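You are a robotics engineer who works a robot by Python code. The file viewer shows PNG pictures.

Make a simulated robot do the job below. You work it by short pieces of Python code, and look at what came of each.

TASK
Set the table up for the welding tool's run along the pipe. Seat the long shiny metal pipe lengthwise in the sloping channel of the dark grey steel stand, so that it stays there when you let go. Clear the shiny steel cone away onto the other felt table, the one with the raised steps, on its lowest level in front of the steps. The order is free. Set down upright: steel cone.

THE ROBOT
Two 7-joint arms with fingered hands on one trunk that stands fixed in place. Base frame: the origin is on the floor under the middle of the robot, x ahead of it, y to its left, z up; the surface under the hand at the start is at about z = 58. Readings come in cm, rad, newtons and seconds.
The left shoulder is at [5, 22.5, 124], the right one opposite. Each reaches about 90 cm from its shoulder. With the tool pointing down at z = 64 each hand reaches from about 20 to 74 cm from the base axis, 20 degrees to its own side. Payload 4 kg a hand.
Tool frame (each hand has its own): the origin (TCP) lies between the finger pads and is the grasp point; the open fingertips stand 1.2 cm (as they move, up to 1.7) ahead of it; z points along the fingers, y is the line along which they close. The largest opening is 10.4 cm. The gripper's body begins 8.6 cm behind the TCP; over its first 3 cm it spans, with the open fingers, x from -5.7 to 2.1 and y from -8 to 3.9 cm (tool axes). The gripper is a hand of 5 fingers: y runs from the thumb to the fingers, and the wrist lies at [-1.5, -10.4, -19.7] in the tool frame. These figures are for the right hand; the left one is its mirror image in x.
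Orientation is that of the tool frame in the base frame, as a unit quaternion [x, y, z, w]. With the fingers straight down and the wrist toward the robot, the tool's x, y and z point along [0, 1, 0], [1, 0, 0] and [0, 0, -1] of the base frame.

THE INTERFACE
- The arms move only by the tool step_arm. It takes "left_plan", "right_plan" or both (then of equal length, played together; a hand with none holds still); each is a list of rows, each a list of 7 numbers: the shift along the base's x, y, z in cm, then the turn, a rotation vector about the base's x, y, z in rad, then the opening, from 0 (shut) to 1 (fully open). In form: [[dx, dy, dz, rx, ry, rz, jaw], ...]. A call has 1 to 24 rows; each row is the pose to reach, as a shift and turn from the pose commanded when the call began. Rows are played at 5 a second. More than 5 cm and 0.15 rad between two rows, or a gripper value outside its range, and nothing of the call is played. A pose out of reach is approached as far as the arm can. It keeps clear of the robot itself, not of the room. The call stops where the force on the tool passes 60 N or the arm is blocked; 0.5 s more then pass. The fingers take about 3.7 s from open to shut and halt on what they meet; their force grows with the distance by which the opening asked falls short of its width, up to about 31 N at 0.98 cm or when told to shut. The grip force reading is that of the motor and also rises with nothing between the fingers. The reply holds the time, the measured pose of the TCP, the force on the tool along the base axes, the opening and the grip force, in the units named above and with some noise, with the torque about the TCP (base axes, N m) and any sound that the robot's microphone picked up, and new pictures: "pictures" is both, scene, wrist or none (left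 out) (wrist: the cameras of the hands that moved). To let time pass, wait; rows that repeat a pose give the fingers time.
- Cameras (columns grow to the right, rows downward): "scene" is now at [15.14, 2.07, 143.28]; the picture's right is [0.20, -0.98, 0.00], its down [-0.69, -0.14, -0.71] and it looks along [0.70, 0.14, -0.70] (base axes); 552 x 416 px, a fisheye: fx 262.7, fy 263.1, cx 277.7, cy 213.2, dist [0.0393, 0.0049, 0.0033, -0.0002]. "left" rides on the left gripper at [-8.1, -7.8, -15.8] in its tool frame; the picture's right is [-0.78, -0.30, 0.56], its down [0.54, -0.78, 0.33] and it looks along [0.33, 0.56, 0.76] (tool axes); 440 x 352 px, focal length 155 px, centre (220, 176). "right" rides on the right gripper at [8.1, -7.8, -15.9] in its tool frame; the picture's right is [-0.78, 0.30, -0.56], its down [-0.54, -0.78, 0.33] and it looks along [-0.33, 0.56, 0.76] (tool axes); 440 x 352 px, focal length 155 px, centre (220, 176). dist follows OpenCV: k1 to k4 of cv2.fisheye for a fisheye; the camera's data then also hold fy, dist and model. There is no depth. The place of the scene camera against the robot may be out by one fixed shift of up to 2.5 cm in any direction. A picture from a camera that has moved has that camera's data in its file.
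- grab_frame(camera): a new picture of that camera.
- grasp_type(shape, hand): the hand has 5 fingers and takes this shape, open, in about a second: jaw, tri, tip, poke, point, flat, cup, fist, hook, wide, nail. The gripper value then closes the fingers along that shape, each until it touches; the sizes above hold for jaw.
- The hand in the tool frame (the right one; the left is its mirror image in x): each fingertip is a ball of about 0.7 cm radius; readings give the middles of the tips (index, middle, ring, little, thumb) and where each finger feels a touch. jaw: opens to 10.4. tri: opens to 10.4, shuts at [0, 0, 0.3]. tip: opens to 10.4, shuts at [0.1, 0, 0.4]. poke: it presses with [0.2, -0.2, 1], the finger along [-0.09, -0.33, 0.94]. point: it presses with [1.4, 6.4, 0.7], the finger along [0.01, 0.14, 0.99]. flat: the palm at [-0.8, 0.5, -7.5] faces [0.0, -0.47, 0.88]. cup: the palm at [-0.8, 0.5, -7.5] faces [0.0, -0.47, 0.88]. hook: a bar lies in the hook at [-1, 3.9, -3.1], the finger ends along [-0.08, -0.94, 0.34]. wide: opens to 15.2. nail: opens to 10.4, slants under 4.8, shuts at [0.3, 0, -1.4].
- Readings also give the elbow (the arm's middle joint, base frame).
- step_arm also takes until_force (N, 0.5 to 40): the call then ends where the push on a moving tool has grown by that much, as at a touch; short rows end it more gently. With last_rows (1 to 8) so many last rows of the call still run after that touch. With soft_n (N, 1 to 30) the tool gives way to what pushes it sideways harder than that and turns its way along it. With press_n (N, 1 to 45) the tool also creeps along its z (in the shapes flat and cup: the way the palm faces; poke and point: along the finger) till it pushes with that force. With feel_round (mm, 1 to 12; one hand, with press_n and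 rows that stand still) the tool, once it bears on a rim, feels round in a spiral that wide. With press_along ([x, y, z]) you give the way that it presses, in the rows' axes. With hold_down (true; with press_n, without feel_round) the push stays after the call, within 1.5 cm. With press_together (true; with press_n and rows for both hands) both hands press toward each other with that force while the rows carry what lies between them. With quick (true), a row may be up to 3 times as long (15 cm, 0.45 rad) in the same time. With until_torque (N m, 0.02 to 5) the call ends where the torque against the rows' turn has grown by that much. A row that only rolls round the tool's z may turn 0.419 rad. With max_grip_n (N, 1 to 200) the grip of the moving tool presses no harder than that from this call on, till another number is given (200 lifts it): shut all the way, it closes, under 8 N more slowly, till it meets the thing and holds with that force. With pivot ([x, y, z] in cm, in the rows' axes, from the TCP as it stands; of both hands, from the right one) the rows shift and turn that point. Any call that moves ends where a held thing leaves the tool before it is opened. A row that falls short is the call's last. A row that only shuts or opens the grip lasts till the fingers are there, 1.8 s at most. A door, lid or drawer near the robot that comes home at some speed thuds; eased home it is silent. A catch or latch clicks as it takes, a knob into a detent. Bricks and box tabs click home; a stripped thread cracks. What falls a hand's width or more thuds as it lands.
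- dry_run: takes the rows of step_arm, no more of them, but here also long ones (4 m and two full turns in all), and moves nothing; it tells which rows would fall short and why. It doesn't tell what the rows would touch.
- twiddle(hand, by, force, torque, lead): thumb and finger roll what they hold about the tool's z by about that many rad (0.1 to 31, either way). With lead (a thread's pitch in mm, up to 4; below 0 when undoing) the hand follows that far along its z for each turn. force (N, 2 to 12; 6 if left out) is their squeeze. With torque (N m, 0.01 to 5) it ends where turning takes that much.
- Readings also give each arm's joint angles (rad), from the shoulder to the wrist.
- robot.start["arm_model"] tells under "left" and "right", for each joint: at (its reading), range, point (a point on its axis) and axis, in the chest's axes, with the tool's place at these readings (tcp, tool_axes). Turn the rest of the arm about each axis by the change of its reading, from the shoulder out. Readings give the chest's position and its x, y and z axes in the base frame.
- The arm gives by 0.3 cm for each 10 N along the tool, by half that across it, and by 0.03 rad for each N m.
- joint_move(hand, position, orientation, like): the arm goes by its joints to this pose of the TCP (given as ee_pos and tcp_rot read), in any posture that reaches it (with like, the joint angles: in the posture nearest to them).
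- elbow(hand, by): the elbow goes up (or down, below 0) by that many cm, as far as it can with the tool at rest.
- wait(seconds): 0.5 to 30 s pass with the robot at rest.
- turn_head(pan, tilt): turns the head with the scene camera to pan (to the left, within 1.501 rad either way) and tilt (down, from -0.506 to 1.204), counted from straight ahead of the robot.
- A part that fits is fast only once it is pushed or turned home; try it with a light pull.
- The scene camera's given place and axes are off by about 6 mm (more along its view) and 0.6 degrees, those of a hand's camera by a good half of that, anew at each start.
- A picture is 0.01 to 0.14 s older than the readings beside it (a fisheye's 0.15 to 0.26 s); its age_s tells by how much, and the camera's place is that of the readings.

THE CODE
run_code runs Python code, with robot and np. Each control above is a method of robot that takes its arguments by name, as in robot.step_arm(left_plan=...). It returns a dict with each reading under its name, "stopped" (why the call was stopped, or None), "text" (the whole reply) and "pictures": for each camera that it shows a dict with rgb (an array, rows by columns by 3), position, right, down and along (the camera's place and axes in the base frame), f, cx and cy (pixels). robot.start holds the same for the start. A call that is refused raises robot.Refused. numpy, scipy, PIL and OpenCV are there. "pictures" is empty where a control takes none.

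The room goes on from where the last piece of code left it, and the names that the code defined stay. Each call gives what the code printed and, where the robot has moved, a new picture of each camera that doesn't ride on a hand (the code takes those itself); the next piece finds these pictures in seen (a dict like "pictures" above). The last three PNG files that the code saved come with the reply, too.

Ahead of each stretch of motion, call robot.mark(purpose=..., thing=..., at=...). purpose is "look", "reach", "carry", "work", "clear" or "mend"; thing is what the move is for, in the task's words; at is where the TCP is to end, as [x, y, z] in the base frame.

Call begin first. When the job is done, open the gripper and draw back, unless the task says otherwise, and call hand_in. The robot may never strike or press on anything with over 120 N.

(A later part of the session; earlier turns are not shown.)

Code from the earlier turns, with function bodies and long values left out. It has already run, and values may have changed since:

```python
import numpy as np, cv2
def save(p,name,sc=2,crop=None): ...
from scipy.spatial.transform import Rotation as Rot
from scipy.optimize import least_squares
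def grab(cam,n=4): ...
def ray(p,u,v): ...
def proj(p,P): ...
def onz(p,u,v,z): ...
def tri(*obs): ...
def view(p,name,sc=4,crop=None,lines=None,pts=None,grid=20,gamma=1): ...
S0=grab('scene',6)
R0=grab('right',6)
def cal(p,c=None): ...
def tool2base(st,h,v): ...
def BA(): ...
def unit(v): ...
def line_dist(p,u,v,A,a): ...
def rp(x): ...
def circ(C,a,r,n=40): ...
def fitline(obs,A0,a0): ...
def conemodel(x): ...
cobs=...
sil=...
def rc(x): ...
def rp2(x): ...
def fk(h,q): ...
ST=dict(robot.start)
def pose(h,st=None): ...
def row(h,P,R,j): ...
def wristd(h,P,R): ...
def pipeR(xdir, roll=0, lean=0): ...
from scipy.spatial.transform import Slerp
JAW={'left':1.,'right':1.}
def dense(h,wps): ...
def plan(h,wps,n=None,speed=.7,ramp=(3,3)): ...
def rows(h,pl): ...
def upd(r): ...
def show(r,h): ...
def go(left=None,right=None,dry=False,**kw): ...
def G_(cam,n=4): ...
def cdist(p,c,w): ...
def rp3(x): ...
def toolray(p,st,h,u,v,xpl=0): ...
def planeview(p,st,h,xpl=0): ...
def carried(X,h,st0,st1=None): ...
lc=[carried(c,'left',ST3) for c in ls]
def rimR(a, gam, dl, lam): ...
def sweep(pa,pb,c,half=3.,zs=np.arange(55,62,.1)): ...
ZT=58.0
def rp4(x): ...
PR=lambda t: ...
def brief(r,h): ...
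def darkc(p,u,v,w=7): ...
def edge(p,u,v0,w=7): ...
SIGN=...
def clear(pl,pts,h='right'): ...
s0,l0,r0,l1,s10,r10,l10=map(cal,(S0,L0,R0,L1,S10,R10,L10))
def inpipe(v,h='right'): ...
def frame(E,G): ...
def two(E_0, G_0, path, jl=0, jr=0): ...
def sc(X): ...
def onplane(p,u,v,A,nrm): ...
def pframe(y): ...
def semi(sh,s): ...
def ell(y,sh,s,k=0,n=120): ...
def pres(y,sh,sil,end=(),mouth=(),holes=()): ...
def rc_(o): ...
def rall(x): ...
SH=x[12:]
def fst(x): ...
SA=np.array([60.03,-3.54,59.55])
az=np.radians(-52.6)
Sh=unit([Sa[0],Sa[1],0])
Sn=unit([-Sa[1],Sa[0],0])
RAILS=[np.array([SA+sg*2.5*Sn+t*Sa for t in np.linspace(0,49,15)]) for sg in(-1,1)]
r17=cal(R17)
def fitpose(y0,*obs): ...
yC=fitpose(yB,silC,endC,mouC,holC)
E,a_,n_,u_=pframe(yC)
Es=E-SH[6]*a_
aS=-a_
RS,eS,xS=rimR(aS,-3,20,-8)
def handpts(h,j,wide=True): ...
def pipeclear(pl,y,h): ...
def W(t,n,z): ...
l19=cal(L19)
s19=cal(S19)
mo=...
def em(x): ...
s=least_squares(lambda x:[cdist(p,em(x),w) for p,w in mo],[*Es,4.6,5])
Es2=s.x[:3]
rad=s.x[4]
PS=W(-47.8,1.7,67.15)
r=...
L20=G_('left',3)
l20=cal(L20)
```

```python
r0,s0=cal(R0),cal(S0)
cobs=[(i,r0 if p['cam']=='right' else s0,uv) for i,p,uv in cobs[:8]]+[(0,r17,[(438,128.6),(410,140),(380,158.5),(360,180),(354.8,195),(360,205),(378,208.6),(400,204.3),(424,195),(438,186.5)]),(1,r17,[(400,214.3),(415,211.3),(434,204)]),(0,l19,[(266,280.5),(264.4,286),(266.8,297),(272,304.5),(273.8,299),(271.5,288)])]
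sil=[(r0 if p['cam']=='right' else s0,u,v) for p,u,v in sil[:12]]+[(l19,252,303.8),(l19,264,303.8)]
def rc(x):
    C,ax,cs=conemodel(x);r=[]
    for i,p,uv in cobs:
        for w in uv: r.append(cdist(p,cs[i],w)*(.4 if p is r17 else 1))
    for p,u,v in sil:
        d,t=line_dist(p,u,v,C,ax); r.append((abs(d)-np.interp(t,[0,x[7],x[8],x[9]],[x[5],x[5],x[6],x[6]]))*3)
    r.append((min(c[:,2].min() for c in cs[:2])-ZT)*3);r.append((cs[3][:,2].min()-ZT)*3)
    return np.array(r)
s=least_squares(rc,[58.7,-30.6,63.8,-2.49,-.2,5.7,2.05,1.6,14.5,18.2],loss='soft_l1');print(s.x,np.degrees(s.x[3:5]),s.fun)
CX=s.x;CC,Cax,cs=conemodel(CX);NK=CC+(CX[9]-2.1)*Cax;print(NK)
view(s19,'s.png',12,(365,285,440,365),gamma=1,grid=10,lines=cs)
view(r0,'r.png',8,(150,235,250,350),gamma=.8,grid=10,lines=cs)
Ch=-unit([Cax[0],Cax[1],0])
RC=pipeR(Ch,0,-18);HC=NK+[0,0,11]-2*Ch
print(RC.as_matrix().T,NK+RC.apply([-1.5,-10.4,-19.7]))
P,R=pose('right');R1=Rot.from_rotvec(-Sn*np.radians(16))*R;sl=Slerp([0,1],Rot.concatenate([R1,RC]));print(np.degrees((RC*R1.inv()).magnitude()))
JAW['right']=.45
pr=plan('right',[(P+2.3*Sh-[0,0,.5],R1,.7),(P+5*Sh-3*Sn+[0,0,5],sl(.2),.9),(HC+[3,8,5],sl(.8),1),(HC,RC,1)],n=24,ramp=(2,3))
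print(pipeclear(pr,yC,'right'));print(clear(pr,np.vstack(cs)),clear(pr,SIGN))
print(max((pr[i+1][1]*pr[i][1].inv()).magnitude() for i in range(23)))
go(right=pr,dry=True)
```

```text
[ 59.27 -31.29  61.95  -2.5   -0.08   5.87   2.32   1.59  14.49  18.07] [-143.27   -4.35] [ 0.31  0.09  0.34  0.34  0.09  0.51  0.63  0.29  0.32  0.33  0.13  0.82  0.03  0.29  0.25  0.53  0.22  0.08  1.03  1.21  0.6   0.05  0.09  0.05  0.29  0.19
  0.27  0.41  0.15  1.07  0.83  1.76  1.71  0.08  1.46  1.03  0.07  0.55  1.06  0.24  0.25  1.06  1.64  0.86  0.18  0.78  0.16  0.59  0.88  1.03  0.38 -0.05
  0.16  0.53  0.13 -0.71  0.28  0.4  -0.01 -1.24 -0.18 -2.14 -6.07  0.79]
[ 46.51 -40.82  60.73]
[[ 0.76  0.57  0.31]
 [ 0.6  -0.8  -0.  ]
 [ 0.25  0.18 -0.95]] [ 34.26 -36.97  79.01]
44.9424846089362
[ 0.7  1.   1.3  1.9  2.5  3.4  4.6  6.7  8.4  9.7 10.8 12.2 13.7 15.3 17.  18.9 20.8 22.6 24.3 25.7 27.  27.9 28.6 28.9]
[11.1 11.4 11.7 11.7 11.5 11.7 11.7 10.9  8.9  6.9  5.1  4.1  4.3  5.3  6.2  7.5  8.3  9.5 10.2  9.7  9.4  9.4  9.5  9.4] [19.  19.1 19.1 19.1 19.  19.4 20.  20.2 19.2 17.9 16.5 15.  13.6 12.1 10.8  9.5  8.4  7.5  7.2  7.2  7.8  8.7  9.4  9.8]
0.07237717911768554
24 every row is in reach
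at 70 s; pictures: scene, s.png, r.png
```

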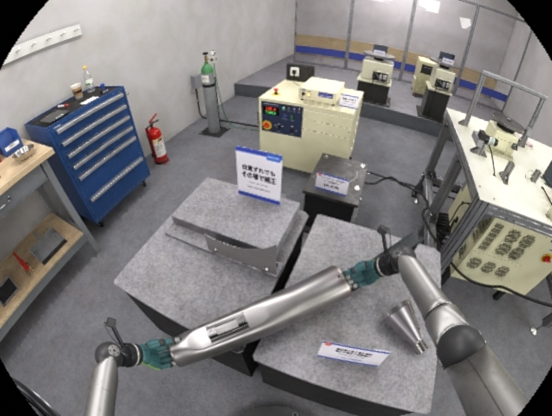

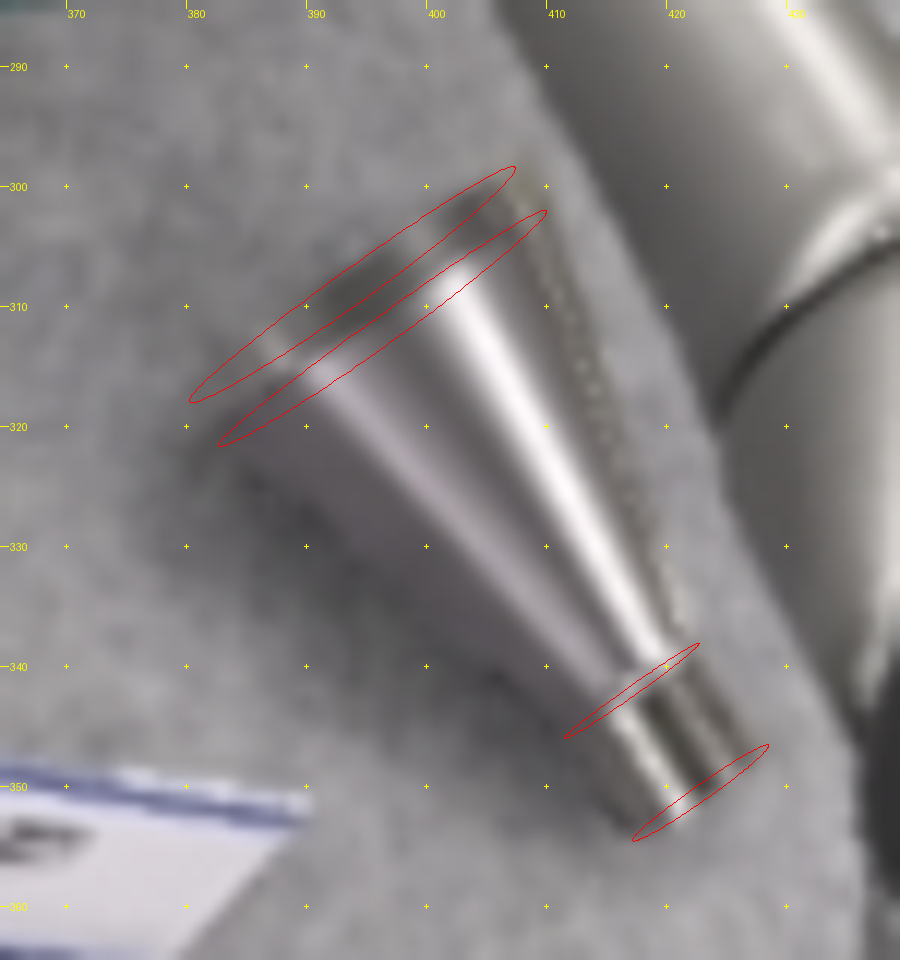

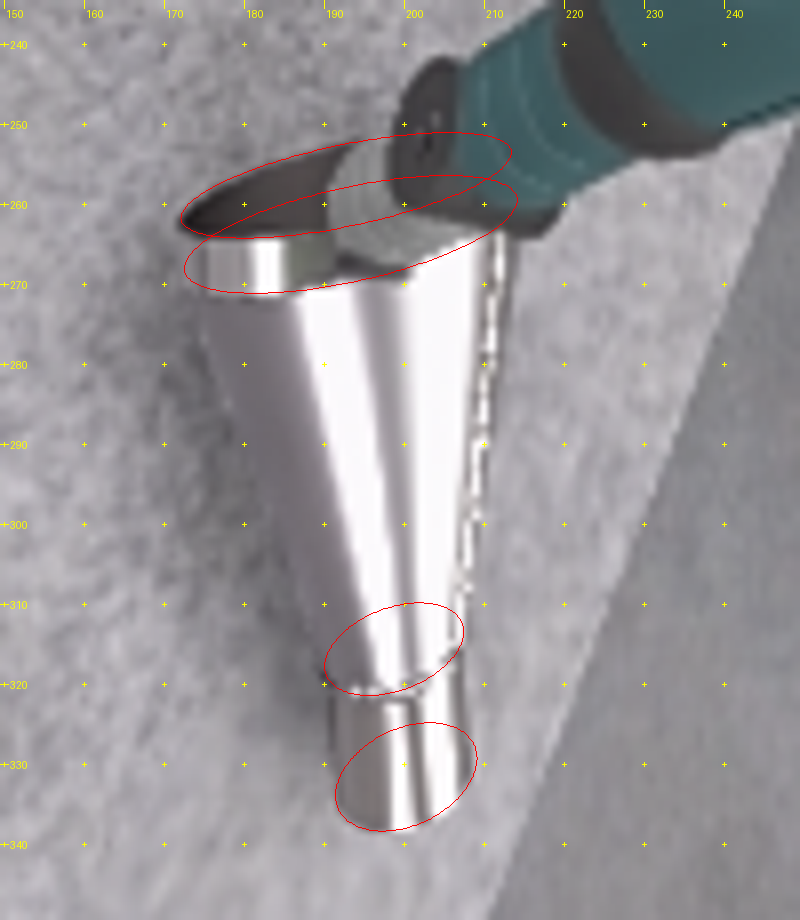

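```python
robot.mark(purpose='reach',thing='shiny steel cone',at=HC.tolist())
r=upd(robot.step_arm(left_plan=[[0,0,.3,0,0,0,0],[0,0,.6,0,0,0,0],[0,0,.6,0,0,0,0]],right_plan=[[0,0,0,0,0,0,.25],[0,0,0,0,0,0,.33],[0,0,0,0,0,0,.45]]));brief(r,'left');brief(r,'right');print(r['right_fingertips'])
if not r.get('right_touch') and r['right_grip_width']>3.5:
    P,R=pose('right');JAW['right']=.45
    pr=plan('right',[(P+2.3*Sh-[0,0,.5],R1,.68),(P+5*Sh-3*Sn+[0,0,6],sl(.2),.85),(HC+[3,8,7],sl(.8),1),(HC,RC,1)],n=22,ramp=(4,3))
    d=-.6*Sn+[0,0,3.2]
    lw=[[*(d*k),*(Sn*.045*k),0] for k in [0]*9+list((1-np.cos(np.linspace(0,np.pi,14)[1:]))/2)]
    r=upd(robot.step_arm(left_plan=lw,right_plan=rows('right',pr)));JAW['right']=1;show(r,'left');brief(r,'right')
L21=G_('left',4);l21=cal(L21);S21=G_('scene',6);s21=cal(S21);R21=G_('right',4);r21=cal(R21)
view(l21,'l.png',5,(140,120,380,352),gamma=.7,grid=20,lines=RAILS)
view(s21,'s.png',4.5,(130,220,435,400),gamma=.7,grid=10,lines=RAILS+[ell(yC,SH,s_) for s_ in(1,30,60)])
view(r21,'r.png',3,gamma=.8,lines=cs)
```

```text
73.2 None [32.36, 35.55, 67.77] F [-0.1, 1.9, 0.3] None T [0.13, -0.58, -0.41] w 0.95 31.1 [[-0.77, 0.56, 0.15], [0.94, 0.03, -0.21], [2.86, 0.16, -0.23], [4.75, 3.18, -3.03], [-0.02, -0.42, 0.2]]
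73.2 None [63.13, -9.15, 72.49] F [0.2, 0.9, -0.7] None T [0.01, 0.02, 0.01] w 4.79 0.1 None
[[0.6, 3.06, 0.43], [-1.07, 3.16, 0.33], [-2.7, 3.14, -0.06], [-4.27, 3.41, -1.24], [-0.05, -3.03, 0.28]]
t 78.1 stopped None
left_ee_pos: [31.83, 35.03, 71.04]
left_tcp_rot: [-0.294, 0.756, -0.533, 0.241]
left_wrist_force: [-2.2, 0.1, -10.7]
left_ft_torque: [0.05, -0.27, -0.4]
left_grip_width: 0.92
left_finger_force: 31.1
left_shape: wide
left_fingertips: [[-0.44, 1.04, 0.29], [1.04, 0.52, 0.08], [2.67, 0.7, 0.03], [4.07, 2.71, -1.26], [-0.24, -0.46, -0.01]]
left_touch: [[-0.72, 0.69, 0.17], [0.93, 0.12, 0.0], [2.93, 0.28, -0.15], [4.87, 3.03, -3.08], [0.03, -0.13, 0.19]]
left_joint angles: [-0.513, 0.22, 0.478, 1.808, 0.99, -1.203, 1.784]
left_elbow: [-10.35, 31.04, 93.59]
left joints allow a turn about the tool's z of: [0.873, -1.92]
right joints allow a turn about the tool's z of: [2.269, -5.934]
78.1 None [45.19, -41.73, 71.23] F [0.4, 0.0, -0.3] None T [-0.01, 0.04, 0.02] w 10.26 0.1 None
at 78 s; pictures: scene, l.png, s.png, r.png
```

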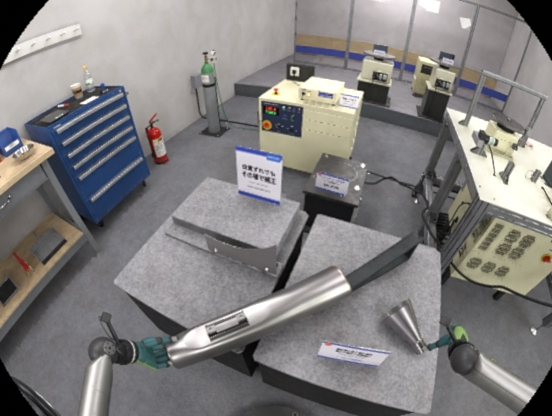

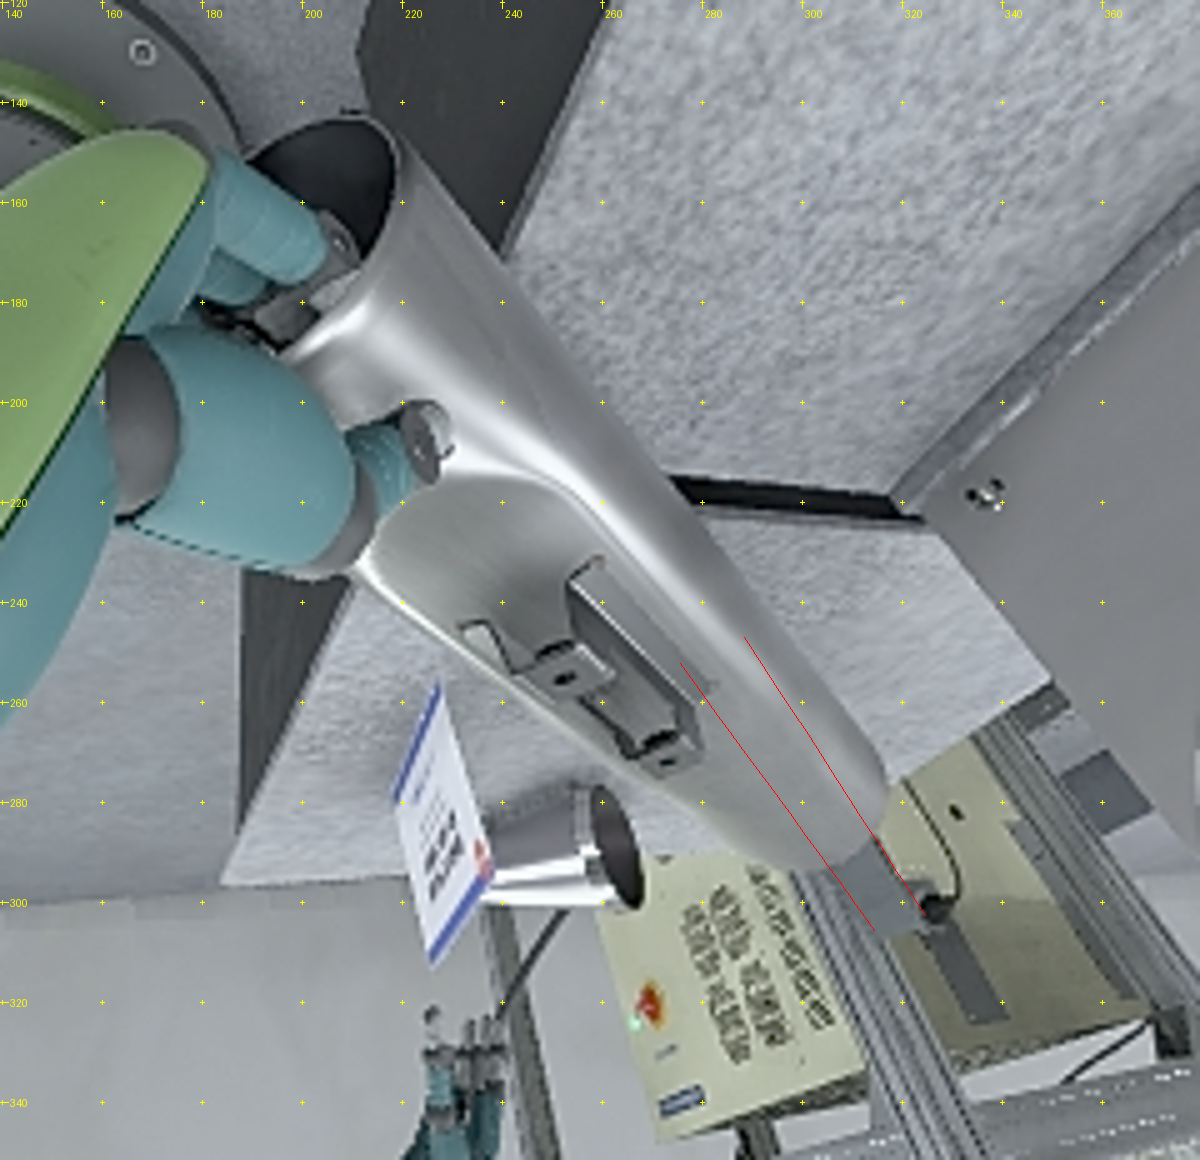

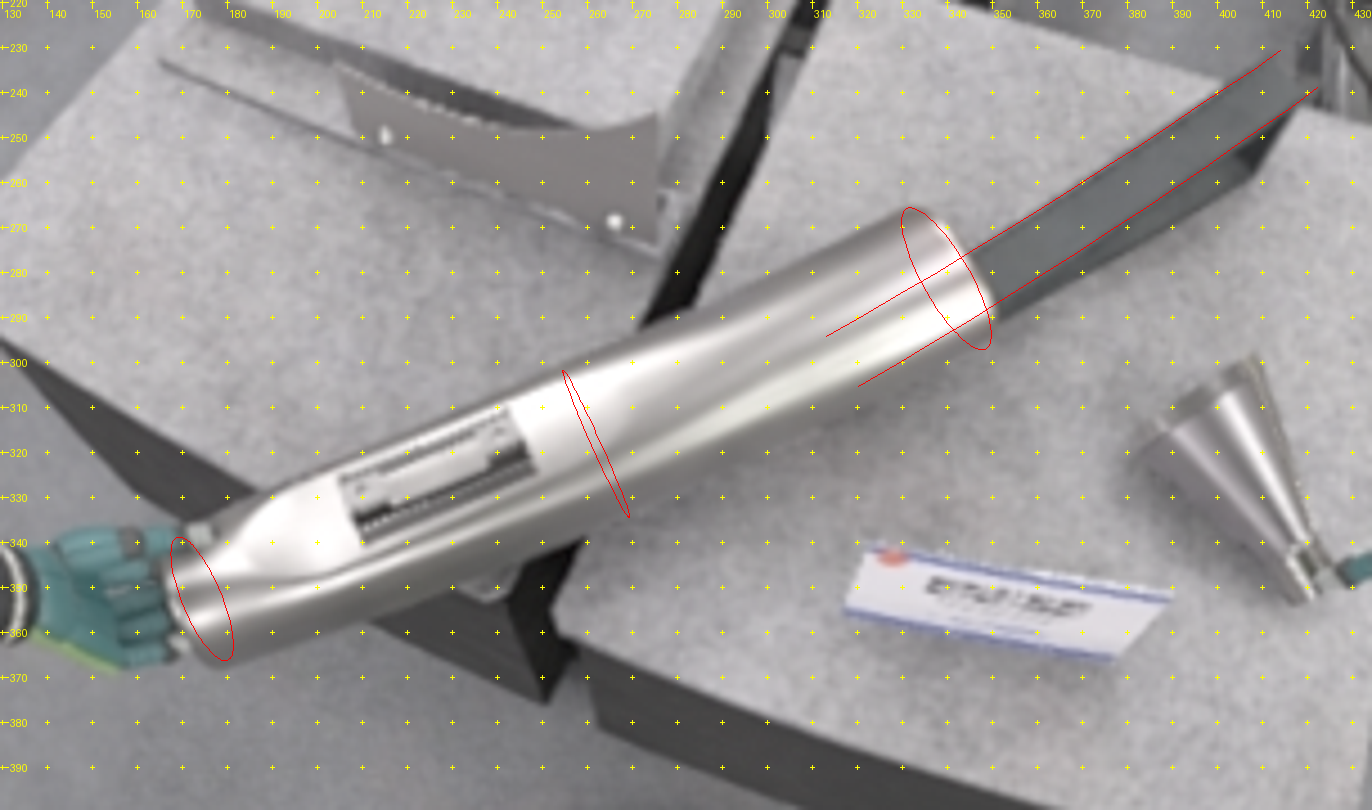

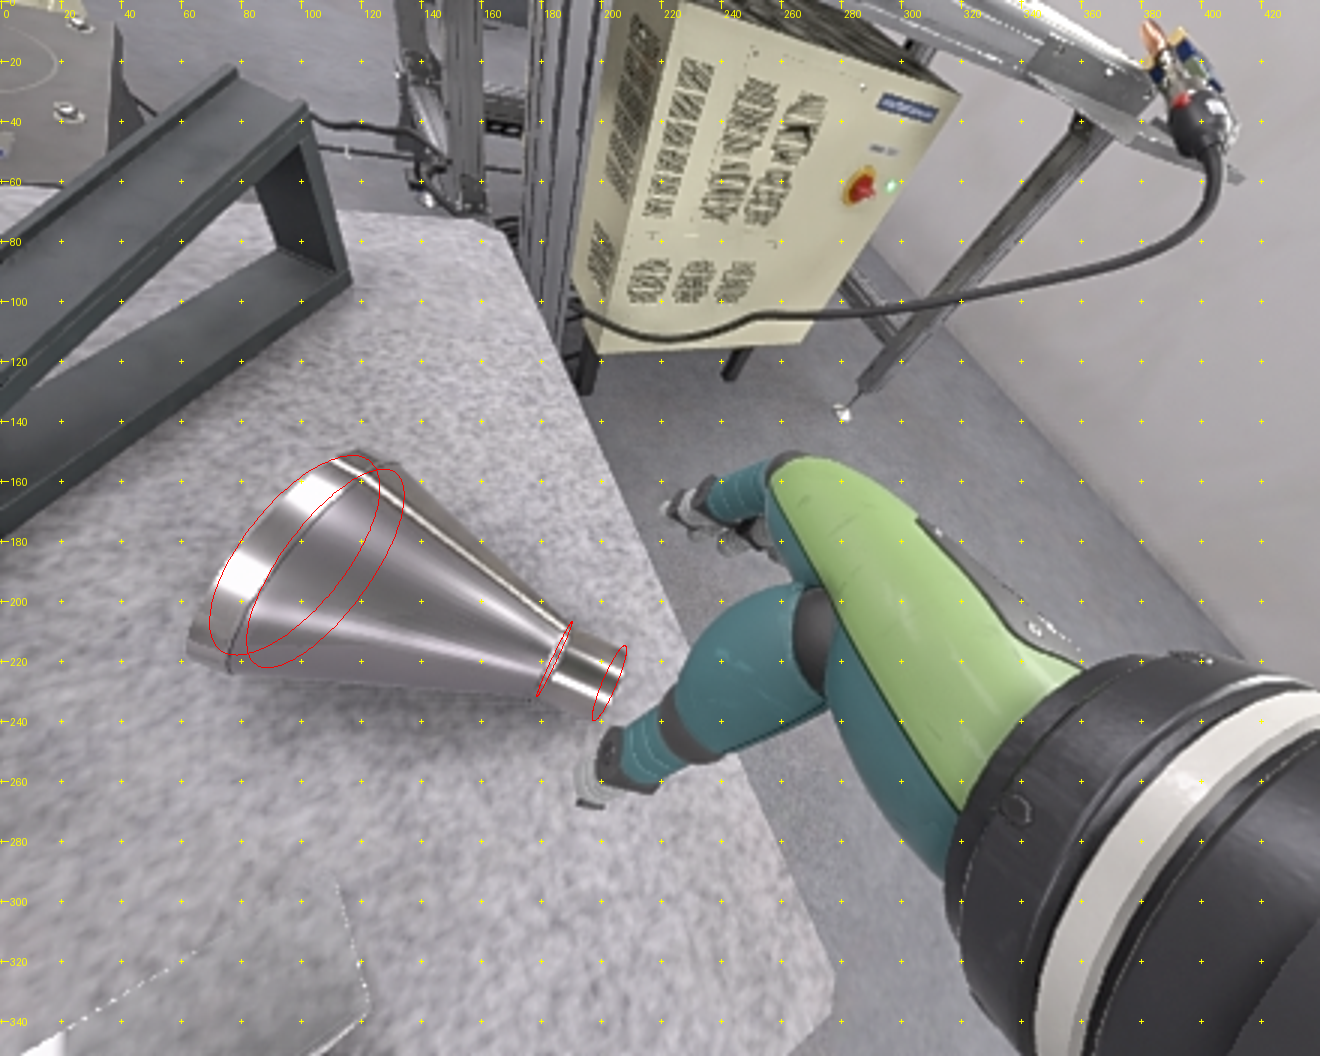

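```python
for o in ([(r21,78,22),(s21,412,231.5),(l21,324,302)],[(r21,101,33.5),(s21,420.5,239.5),(l21,314,307)],[(r21,117,93.5),(s21,408,259)]):
    X,e=tri(*o);print(sc(X),e)
print(sc(onz(r21,117,93.5,58)),sc(onz(r21,1,178,58)))
SH[5]=5.4
silD=[(s21,u,v) for u,v in[(329,265.8),(271.5,292.5),(170,336),(349,295.5),(258,339.5),(212,357.7),(180,367.8)]]+[(l21,u,v) for u,v in[(225,152.5),(240,171.5),(274,214.5),(316,272.5),(269,278),(288,290.5)]]
holD=[(l21,*darkc(l21,273,272,2),0),(l21,*darkc(l21,252,255,3),1),(s21,208.5,328.3,1)]
endD=[(l21,u,v) for u,v in[(190,151),(200,144),(211,141.7),(218,148),(219,162),(214,175),(204,186),(197,190.5)]]
yD=fitpose(yC,silD,endD,(),holD);print(sc(pose('left')[0]))
```

```text
[46.48  2.57 70.1 ] [[1.2, 3.6], [0.1, -0.2], [0.8, 0.9]]
[45.89 -2.64 70.7 ] [[0.9, 1.8], [-0.0, 0.1], [0.6, 0.6]]
[45.53 -2.62 58.2 ] [[-0.7, 0.9], [0.6, -0.3]]
[46.14 -2.35 58.  ] [17.58 -2.34 58.  ]
[ 8.54  0.07 66.8 ] [-51.98   0.53  -1.05]
[ 0.02  0.11  0.12  0.04  0.3   0.56  0.39  0.18  0.19  0.23 -0.07  0.15 -0.21  0.02  0.09  0.1   0.15  0.04  0.1   0.02  0.11 -0.1  -0.07  0.02 -0.03 -0.05
 -0.02]
1 62.0 [ 7.54  0.06 66.79]
30 61.0 [-21.46  -0.25  66.52]
45 60.92 [-36.46  -0.42  66.38]
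55 60.87 [-46.46  -0.52  66.29]
60 60.84 [-51.46  -0.58  66.24]
rail -2.05 [ 7.6  -2.05 62.29] gap 1.1228638217593794
rail 2.05 [ 7.56  2.05 62.23] gap 1.0689176904250874
[-47.77   1.02  71.04]
at 78 s; pictures: none, as the robot has not moved
```

```python
el=np.radians(13);Sa=np.array([np.cos(az)*np.cos(el),np.sin(az)*np.cos(el),np.sin(el)]);Su=np.cross(Sa,Sn)
RAILS=[np.array([SA+sg*2.5*Sn+t*Sa for t in np.linspace(0,47.5,15)]) for sg in(-1,1)]
ST21=dict(ST);R21l=pose('left')[1]
def pitch(t,z):
    tb=min(t+55.5,46.3);return np.arctan2(59.3+.231*tb-(z-10.6),tb-(t-3))
p21=pitch(-47.8,71.04);YAW=-.03
def lp(t,n,z): return (W(t,n,z),Rot.from_rotvec([0,0,YAW])*Rot.from_rotvec(-Sn*(pitch(t,z)-p21))*R21l,0)
def standshift():
    p=G_('right',2);T=R21['rgb'][70:110,95:130].mean(2).astype(np.float32)
    m=cv2.matchTemplate(p['rgb'][55:125,80:145].mean(2).astype(np.float32),T,cv2.TM_CCOEFF_NORMED);i=np.unravel_index(m.argmax(),m.shape);return i[1]-15,i[0]-15,round(float(m.max()),2)
robot.mark(purpose='carry',thing='long shiny metal pipe',at=W(-.7,1.35,69.2).tolist())
r=upd(robot.step_arm(left_plan=rows('left',plan('left',[lp(-43.8,1.3,70.9)],n=6,ramp=(2,1)))));brief(r,'left');print(standshift())
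S22=G_('scene',6);s22=cal(S22)
def ideal(t,z):
    p=pitch(t,z);tb=t-3+10.6*np.sin(p)+60*np.cos(p);zb=z-10.6+60*np.sin(p)
    return np.array([*W(tb-4.77*np.sin(p),0,zb+4.77*np.cos(p)),az,p-.0105,0])
def look(tag=''):
    global Lc,Sc,Rc,lc,sc_,rc_
    Lc=G_('left',3);Sc=G_('scene',6);Rc=G_('right',3);lc,sc_,rc_=cal(Lc),cal(Sc),cal(Rc)
    t,n,z=sc(pose('left')[0]);y=ideal(t,z);li=RAILS+[ell(y,SH,s_) for s_ in(1,30,60)];print(t,n,z)
    view(lc,'l.png',5,(140,120,380,352),gamma=.7,grid=20,lines=li)
    view(sc_,'s.png',4.5,(150,190,450,380),gamma=.7,grid=10,lines=li)
    view(rc_,'r.png',5,(0,0,200,200),gamma=.7,lines=li)
look()
```

```text
79.8 None [34.55, 32.32, 70.91] F [-3.0, 3.6, -10.2] None T [-0.05, -0.27, -0.2] w 0.87 30.5 [[-0.65, 0.72, 0.17], [0.98, 0.17, -0.05], [2.88, 0.32, -0.15], [4.9, 3.04, -2.98], [0.03, -0.13, 0.17]]
(np.int64(0), np.int64(0), 1.0)
-43.963644688549444 1.5388130812346044 70.91
at 80 s; pictures: scene, l.png, s.png, r.png
```

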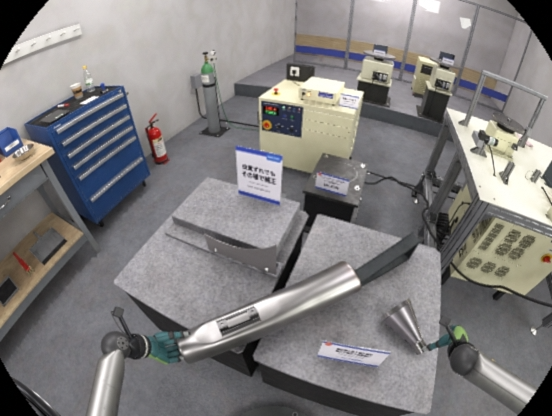

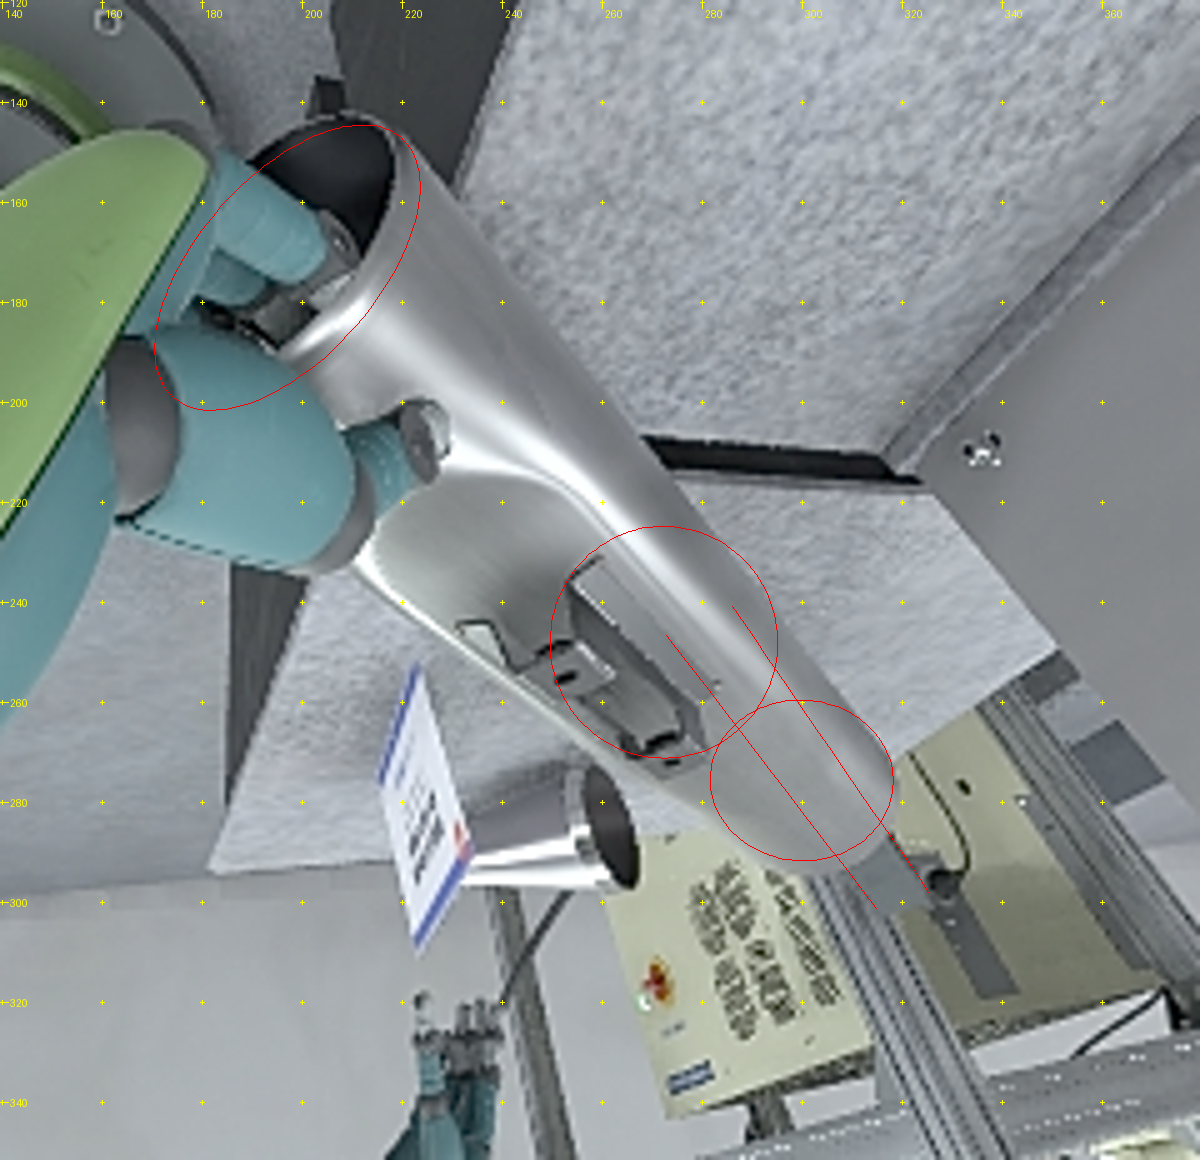

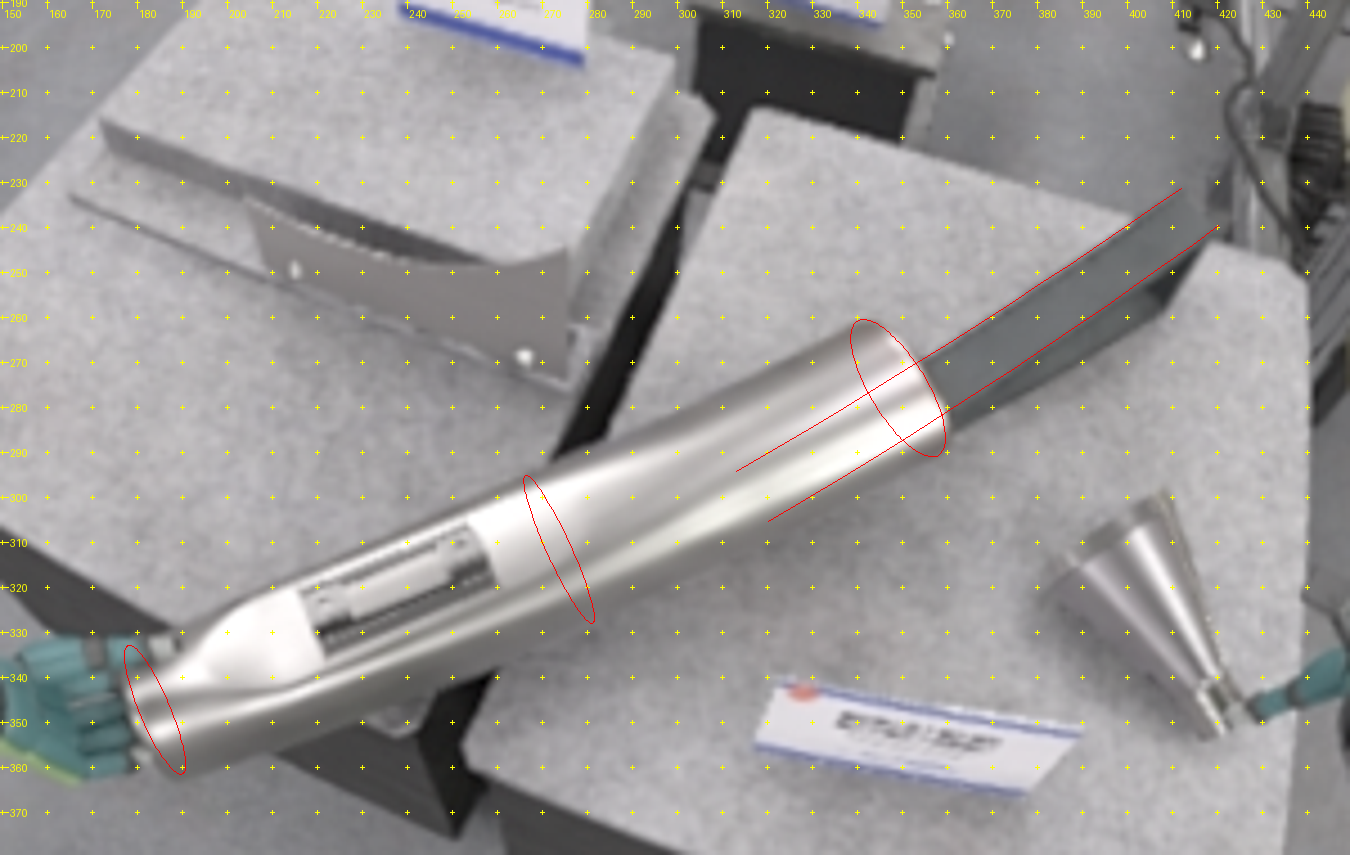

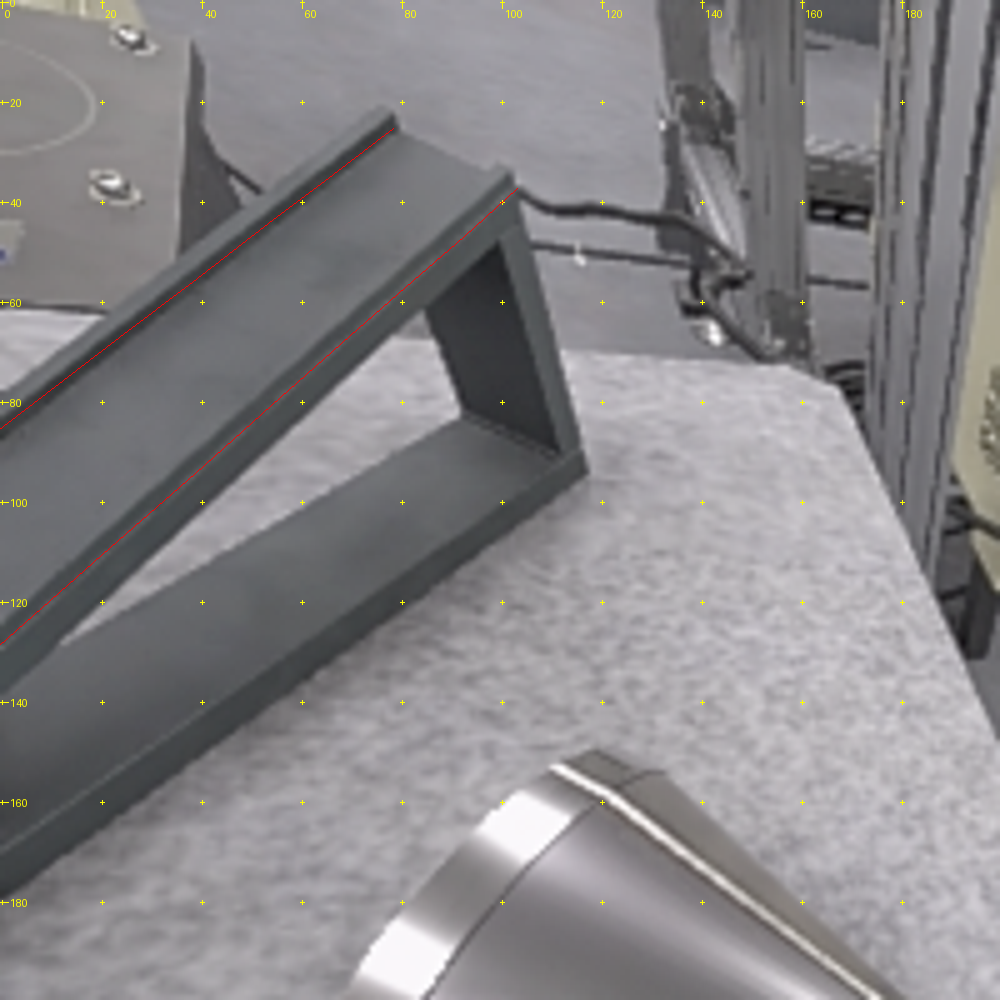

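```python
pl=plan('left',[lp(-35,1.4,70.75),lp(-25,1.45,70.6)],speed=.3,ramp=(2,2))
if go(left=pl,dry=True):
    r=upd(robot.step_arm(left_plan=rows('left',pl)));brief(r,'left');print(standshift(),r['left_joint angles'])
look()
```

```text
15 every row is in reach
83.3 None [46.02, 17.34, 70.42] F [-3.3, 3.0, -11.5] None T [-0.04, -0.24, -0.15] w 0.95 31.2 [[-0.71, 0.75, 0.3], [1.08, 0.2, -0.04], [2.79, 0.45, -0.07], [4.85, 3.12, -3.08], [0.05, -0.1, 0.2]]
(np.int64(0), np.int64(0), 1.0) [-0.195, 0.234, -0.058, 1.681, 0.747, -0.969, 2.203]
-25.096712791302775 1.5522586997210184 70.42
at 83 s; pictures: scene, l.png, s.png, r.png
```

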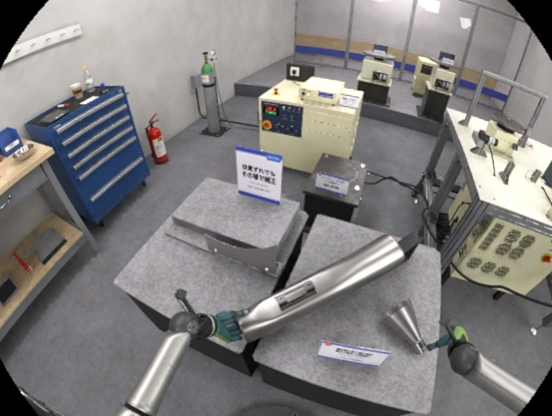

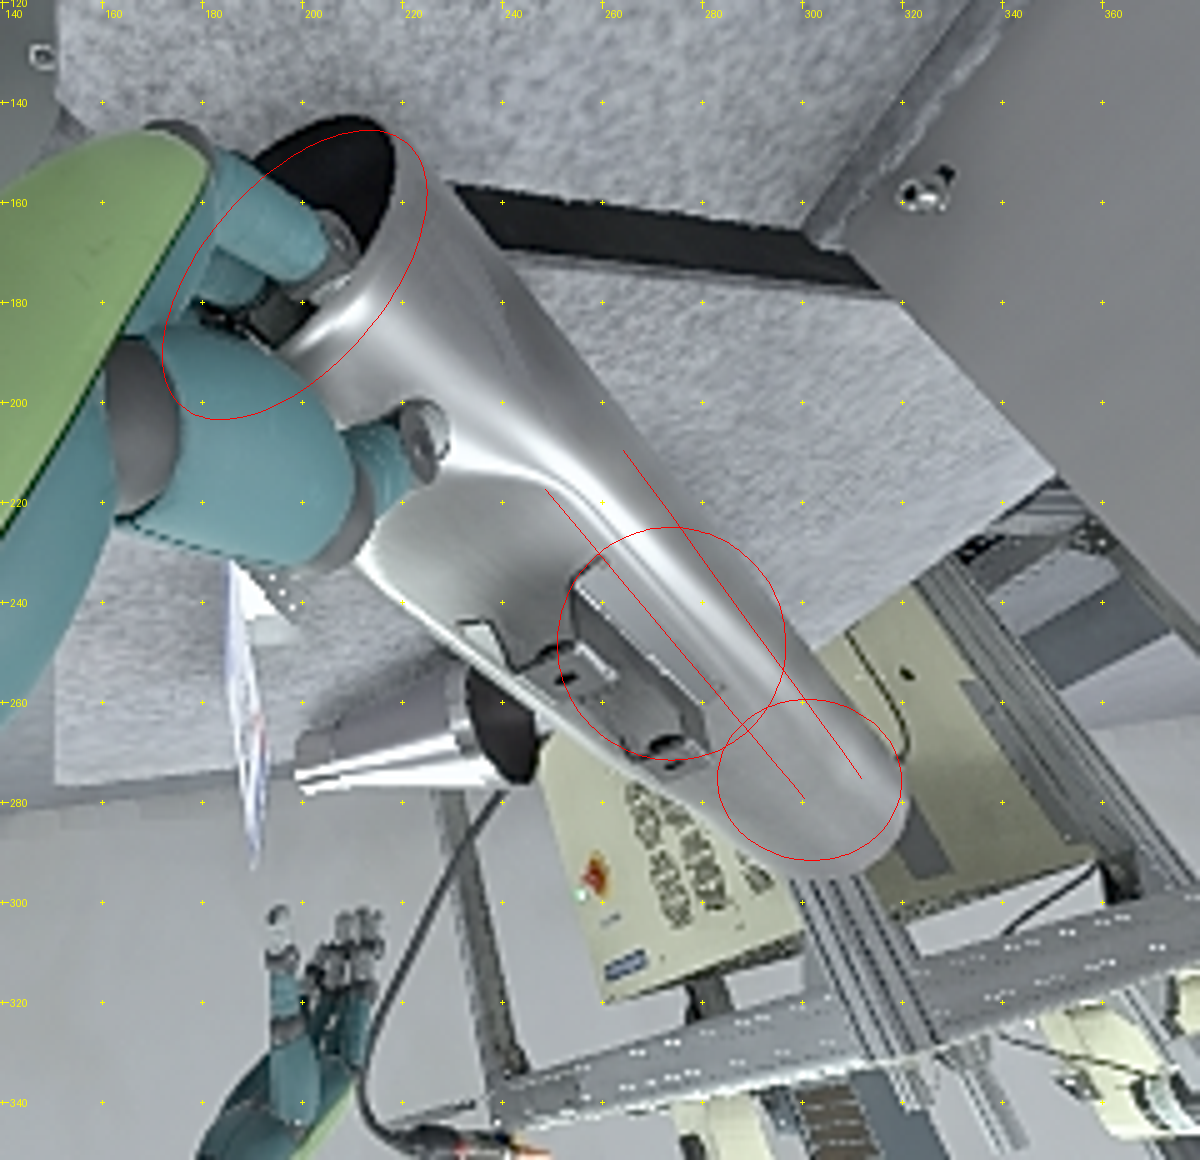

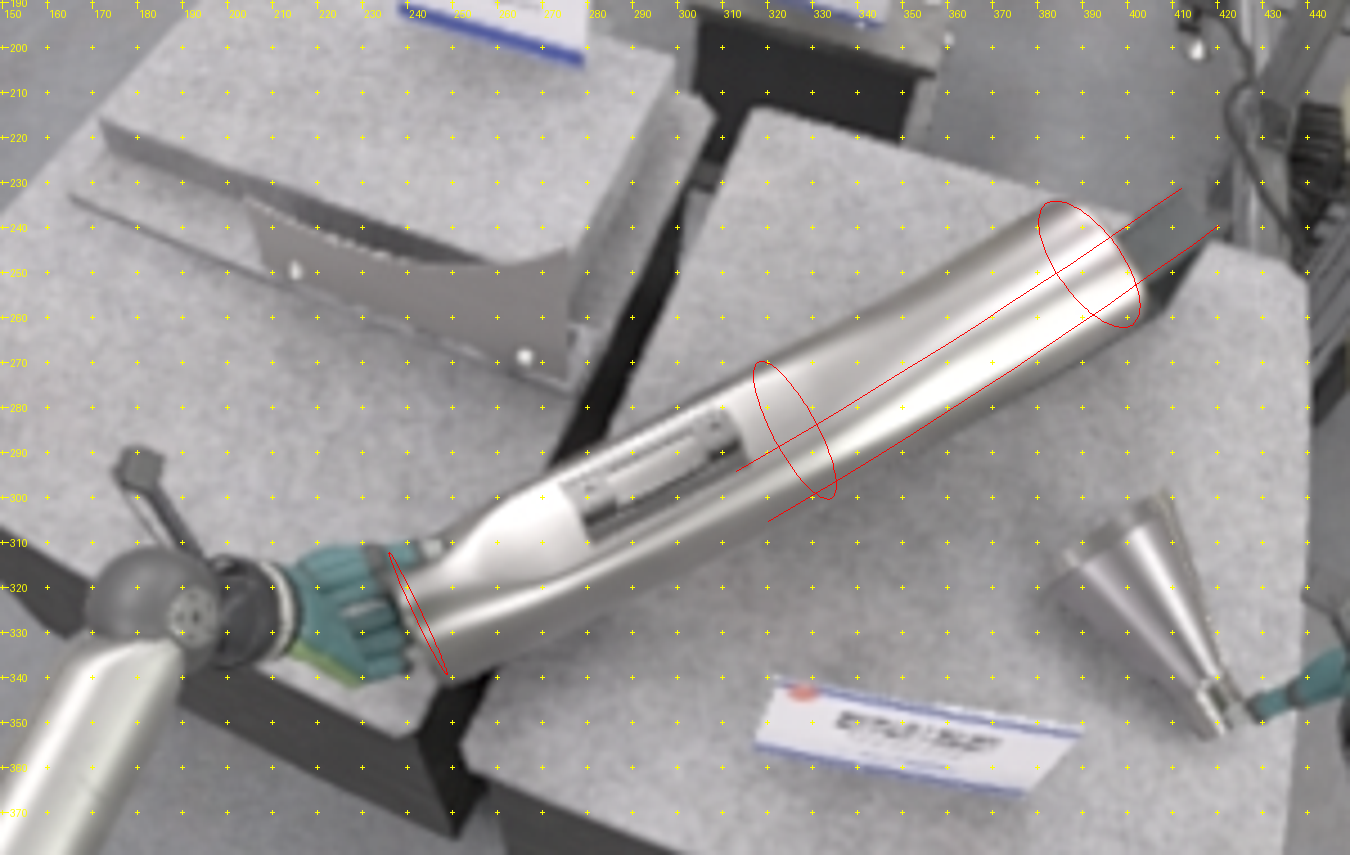

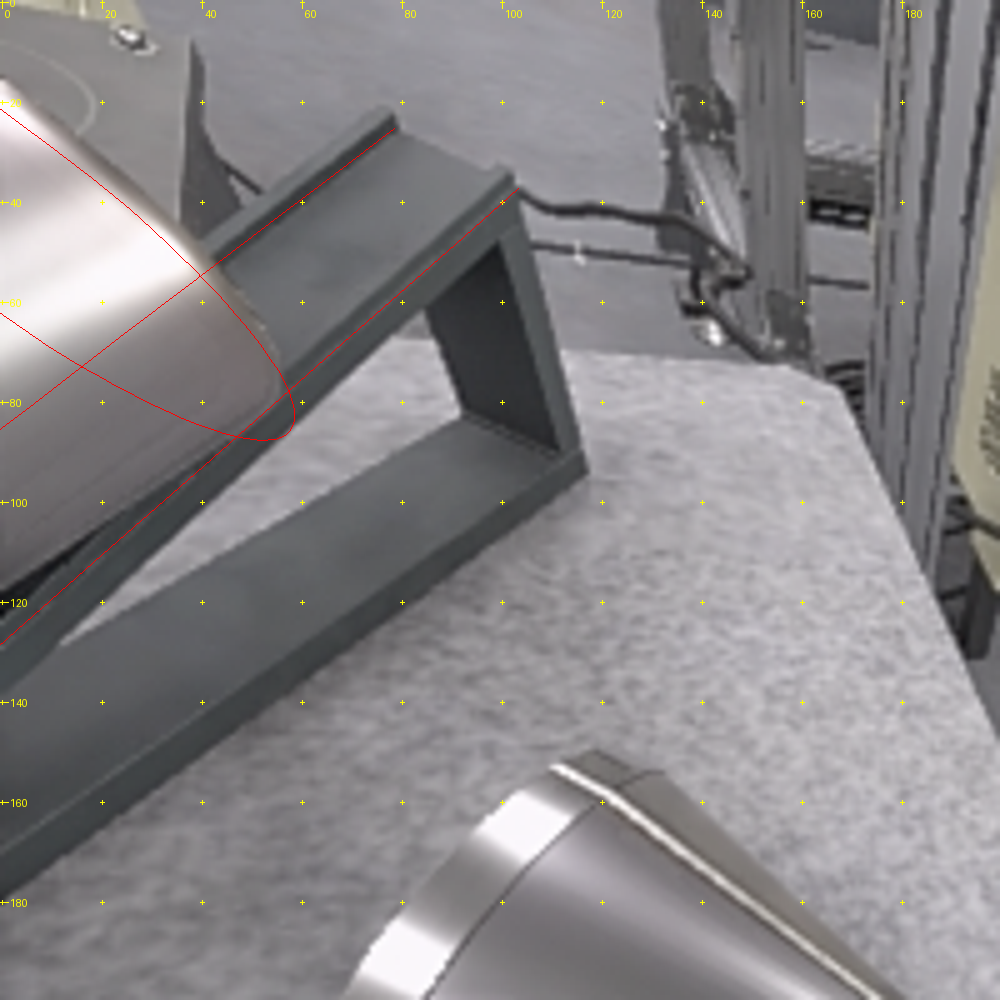

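```python
pl=plan('left',[lp(-17,1.5,70.7),lp(-9,1.5,70.8),lp(-2.2,1.5,71.0)],speed=.28,ramp=(2,3))
if go(left=pl,dry=True):
    r=upd(robot.step_arm(left_plan=rows('left',pl)));brief(r,'left');print(standshift(),r['left_joint angles'])
look()
```

```text
19 every row is in reach
87.6 None [59.67, -0.99, 70.97] F [-3.4, 5.1, -9.1] None T [-0.03, -0.25, -0.2] w 1.01 31.1 [[-0.66, 0.74, 0.23], [0.88, 0.12, -0.07], [2.94, 0.25, -0.06], [4.87, 2.94, -3.03], [0.05, -0.06, 0.22]]
(np.int64(0), np.int64(0), 0.99) [0.264, 0.031, -0.428, 1.206, 0.545, -0.742, 2.498]
-2.244412584665699 1.262819127901631 70.97
at 88 s; pictures: scene, l.png, s.png, r.png
```

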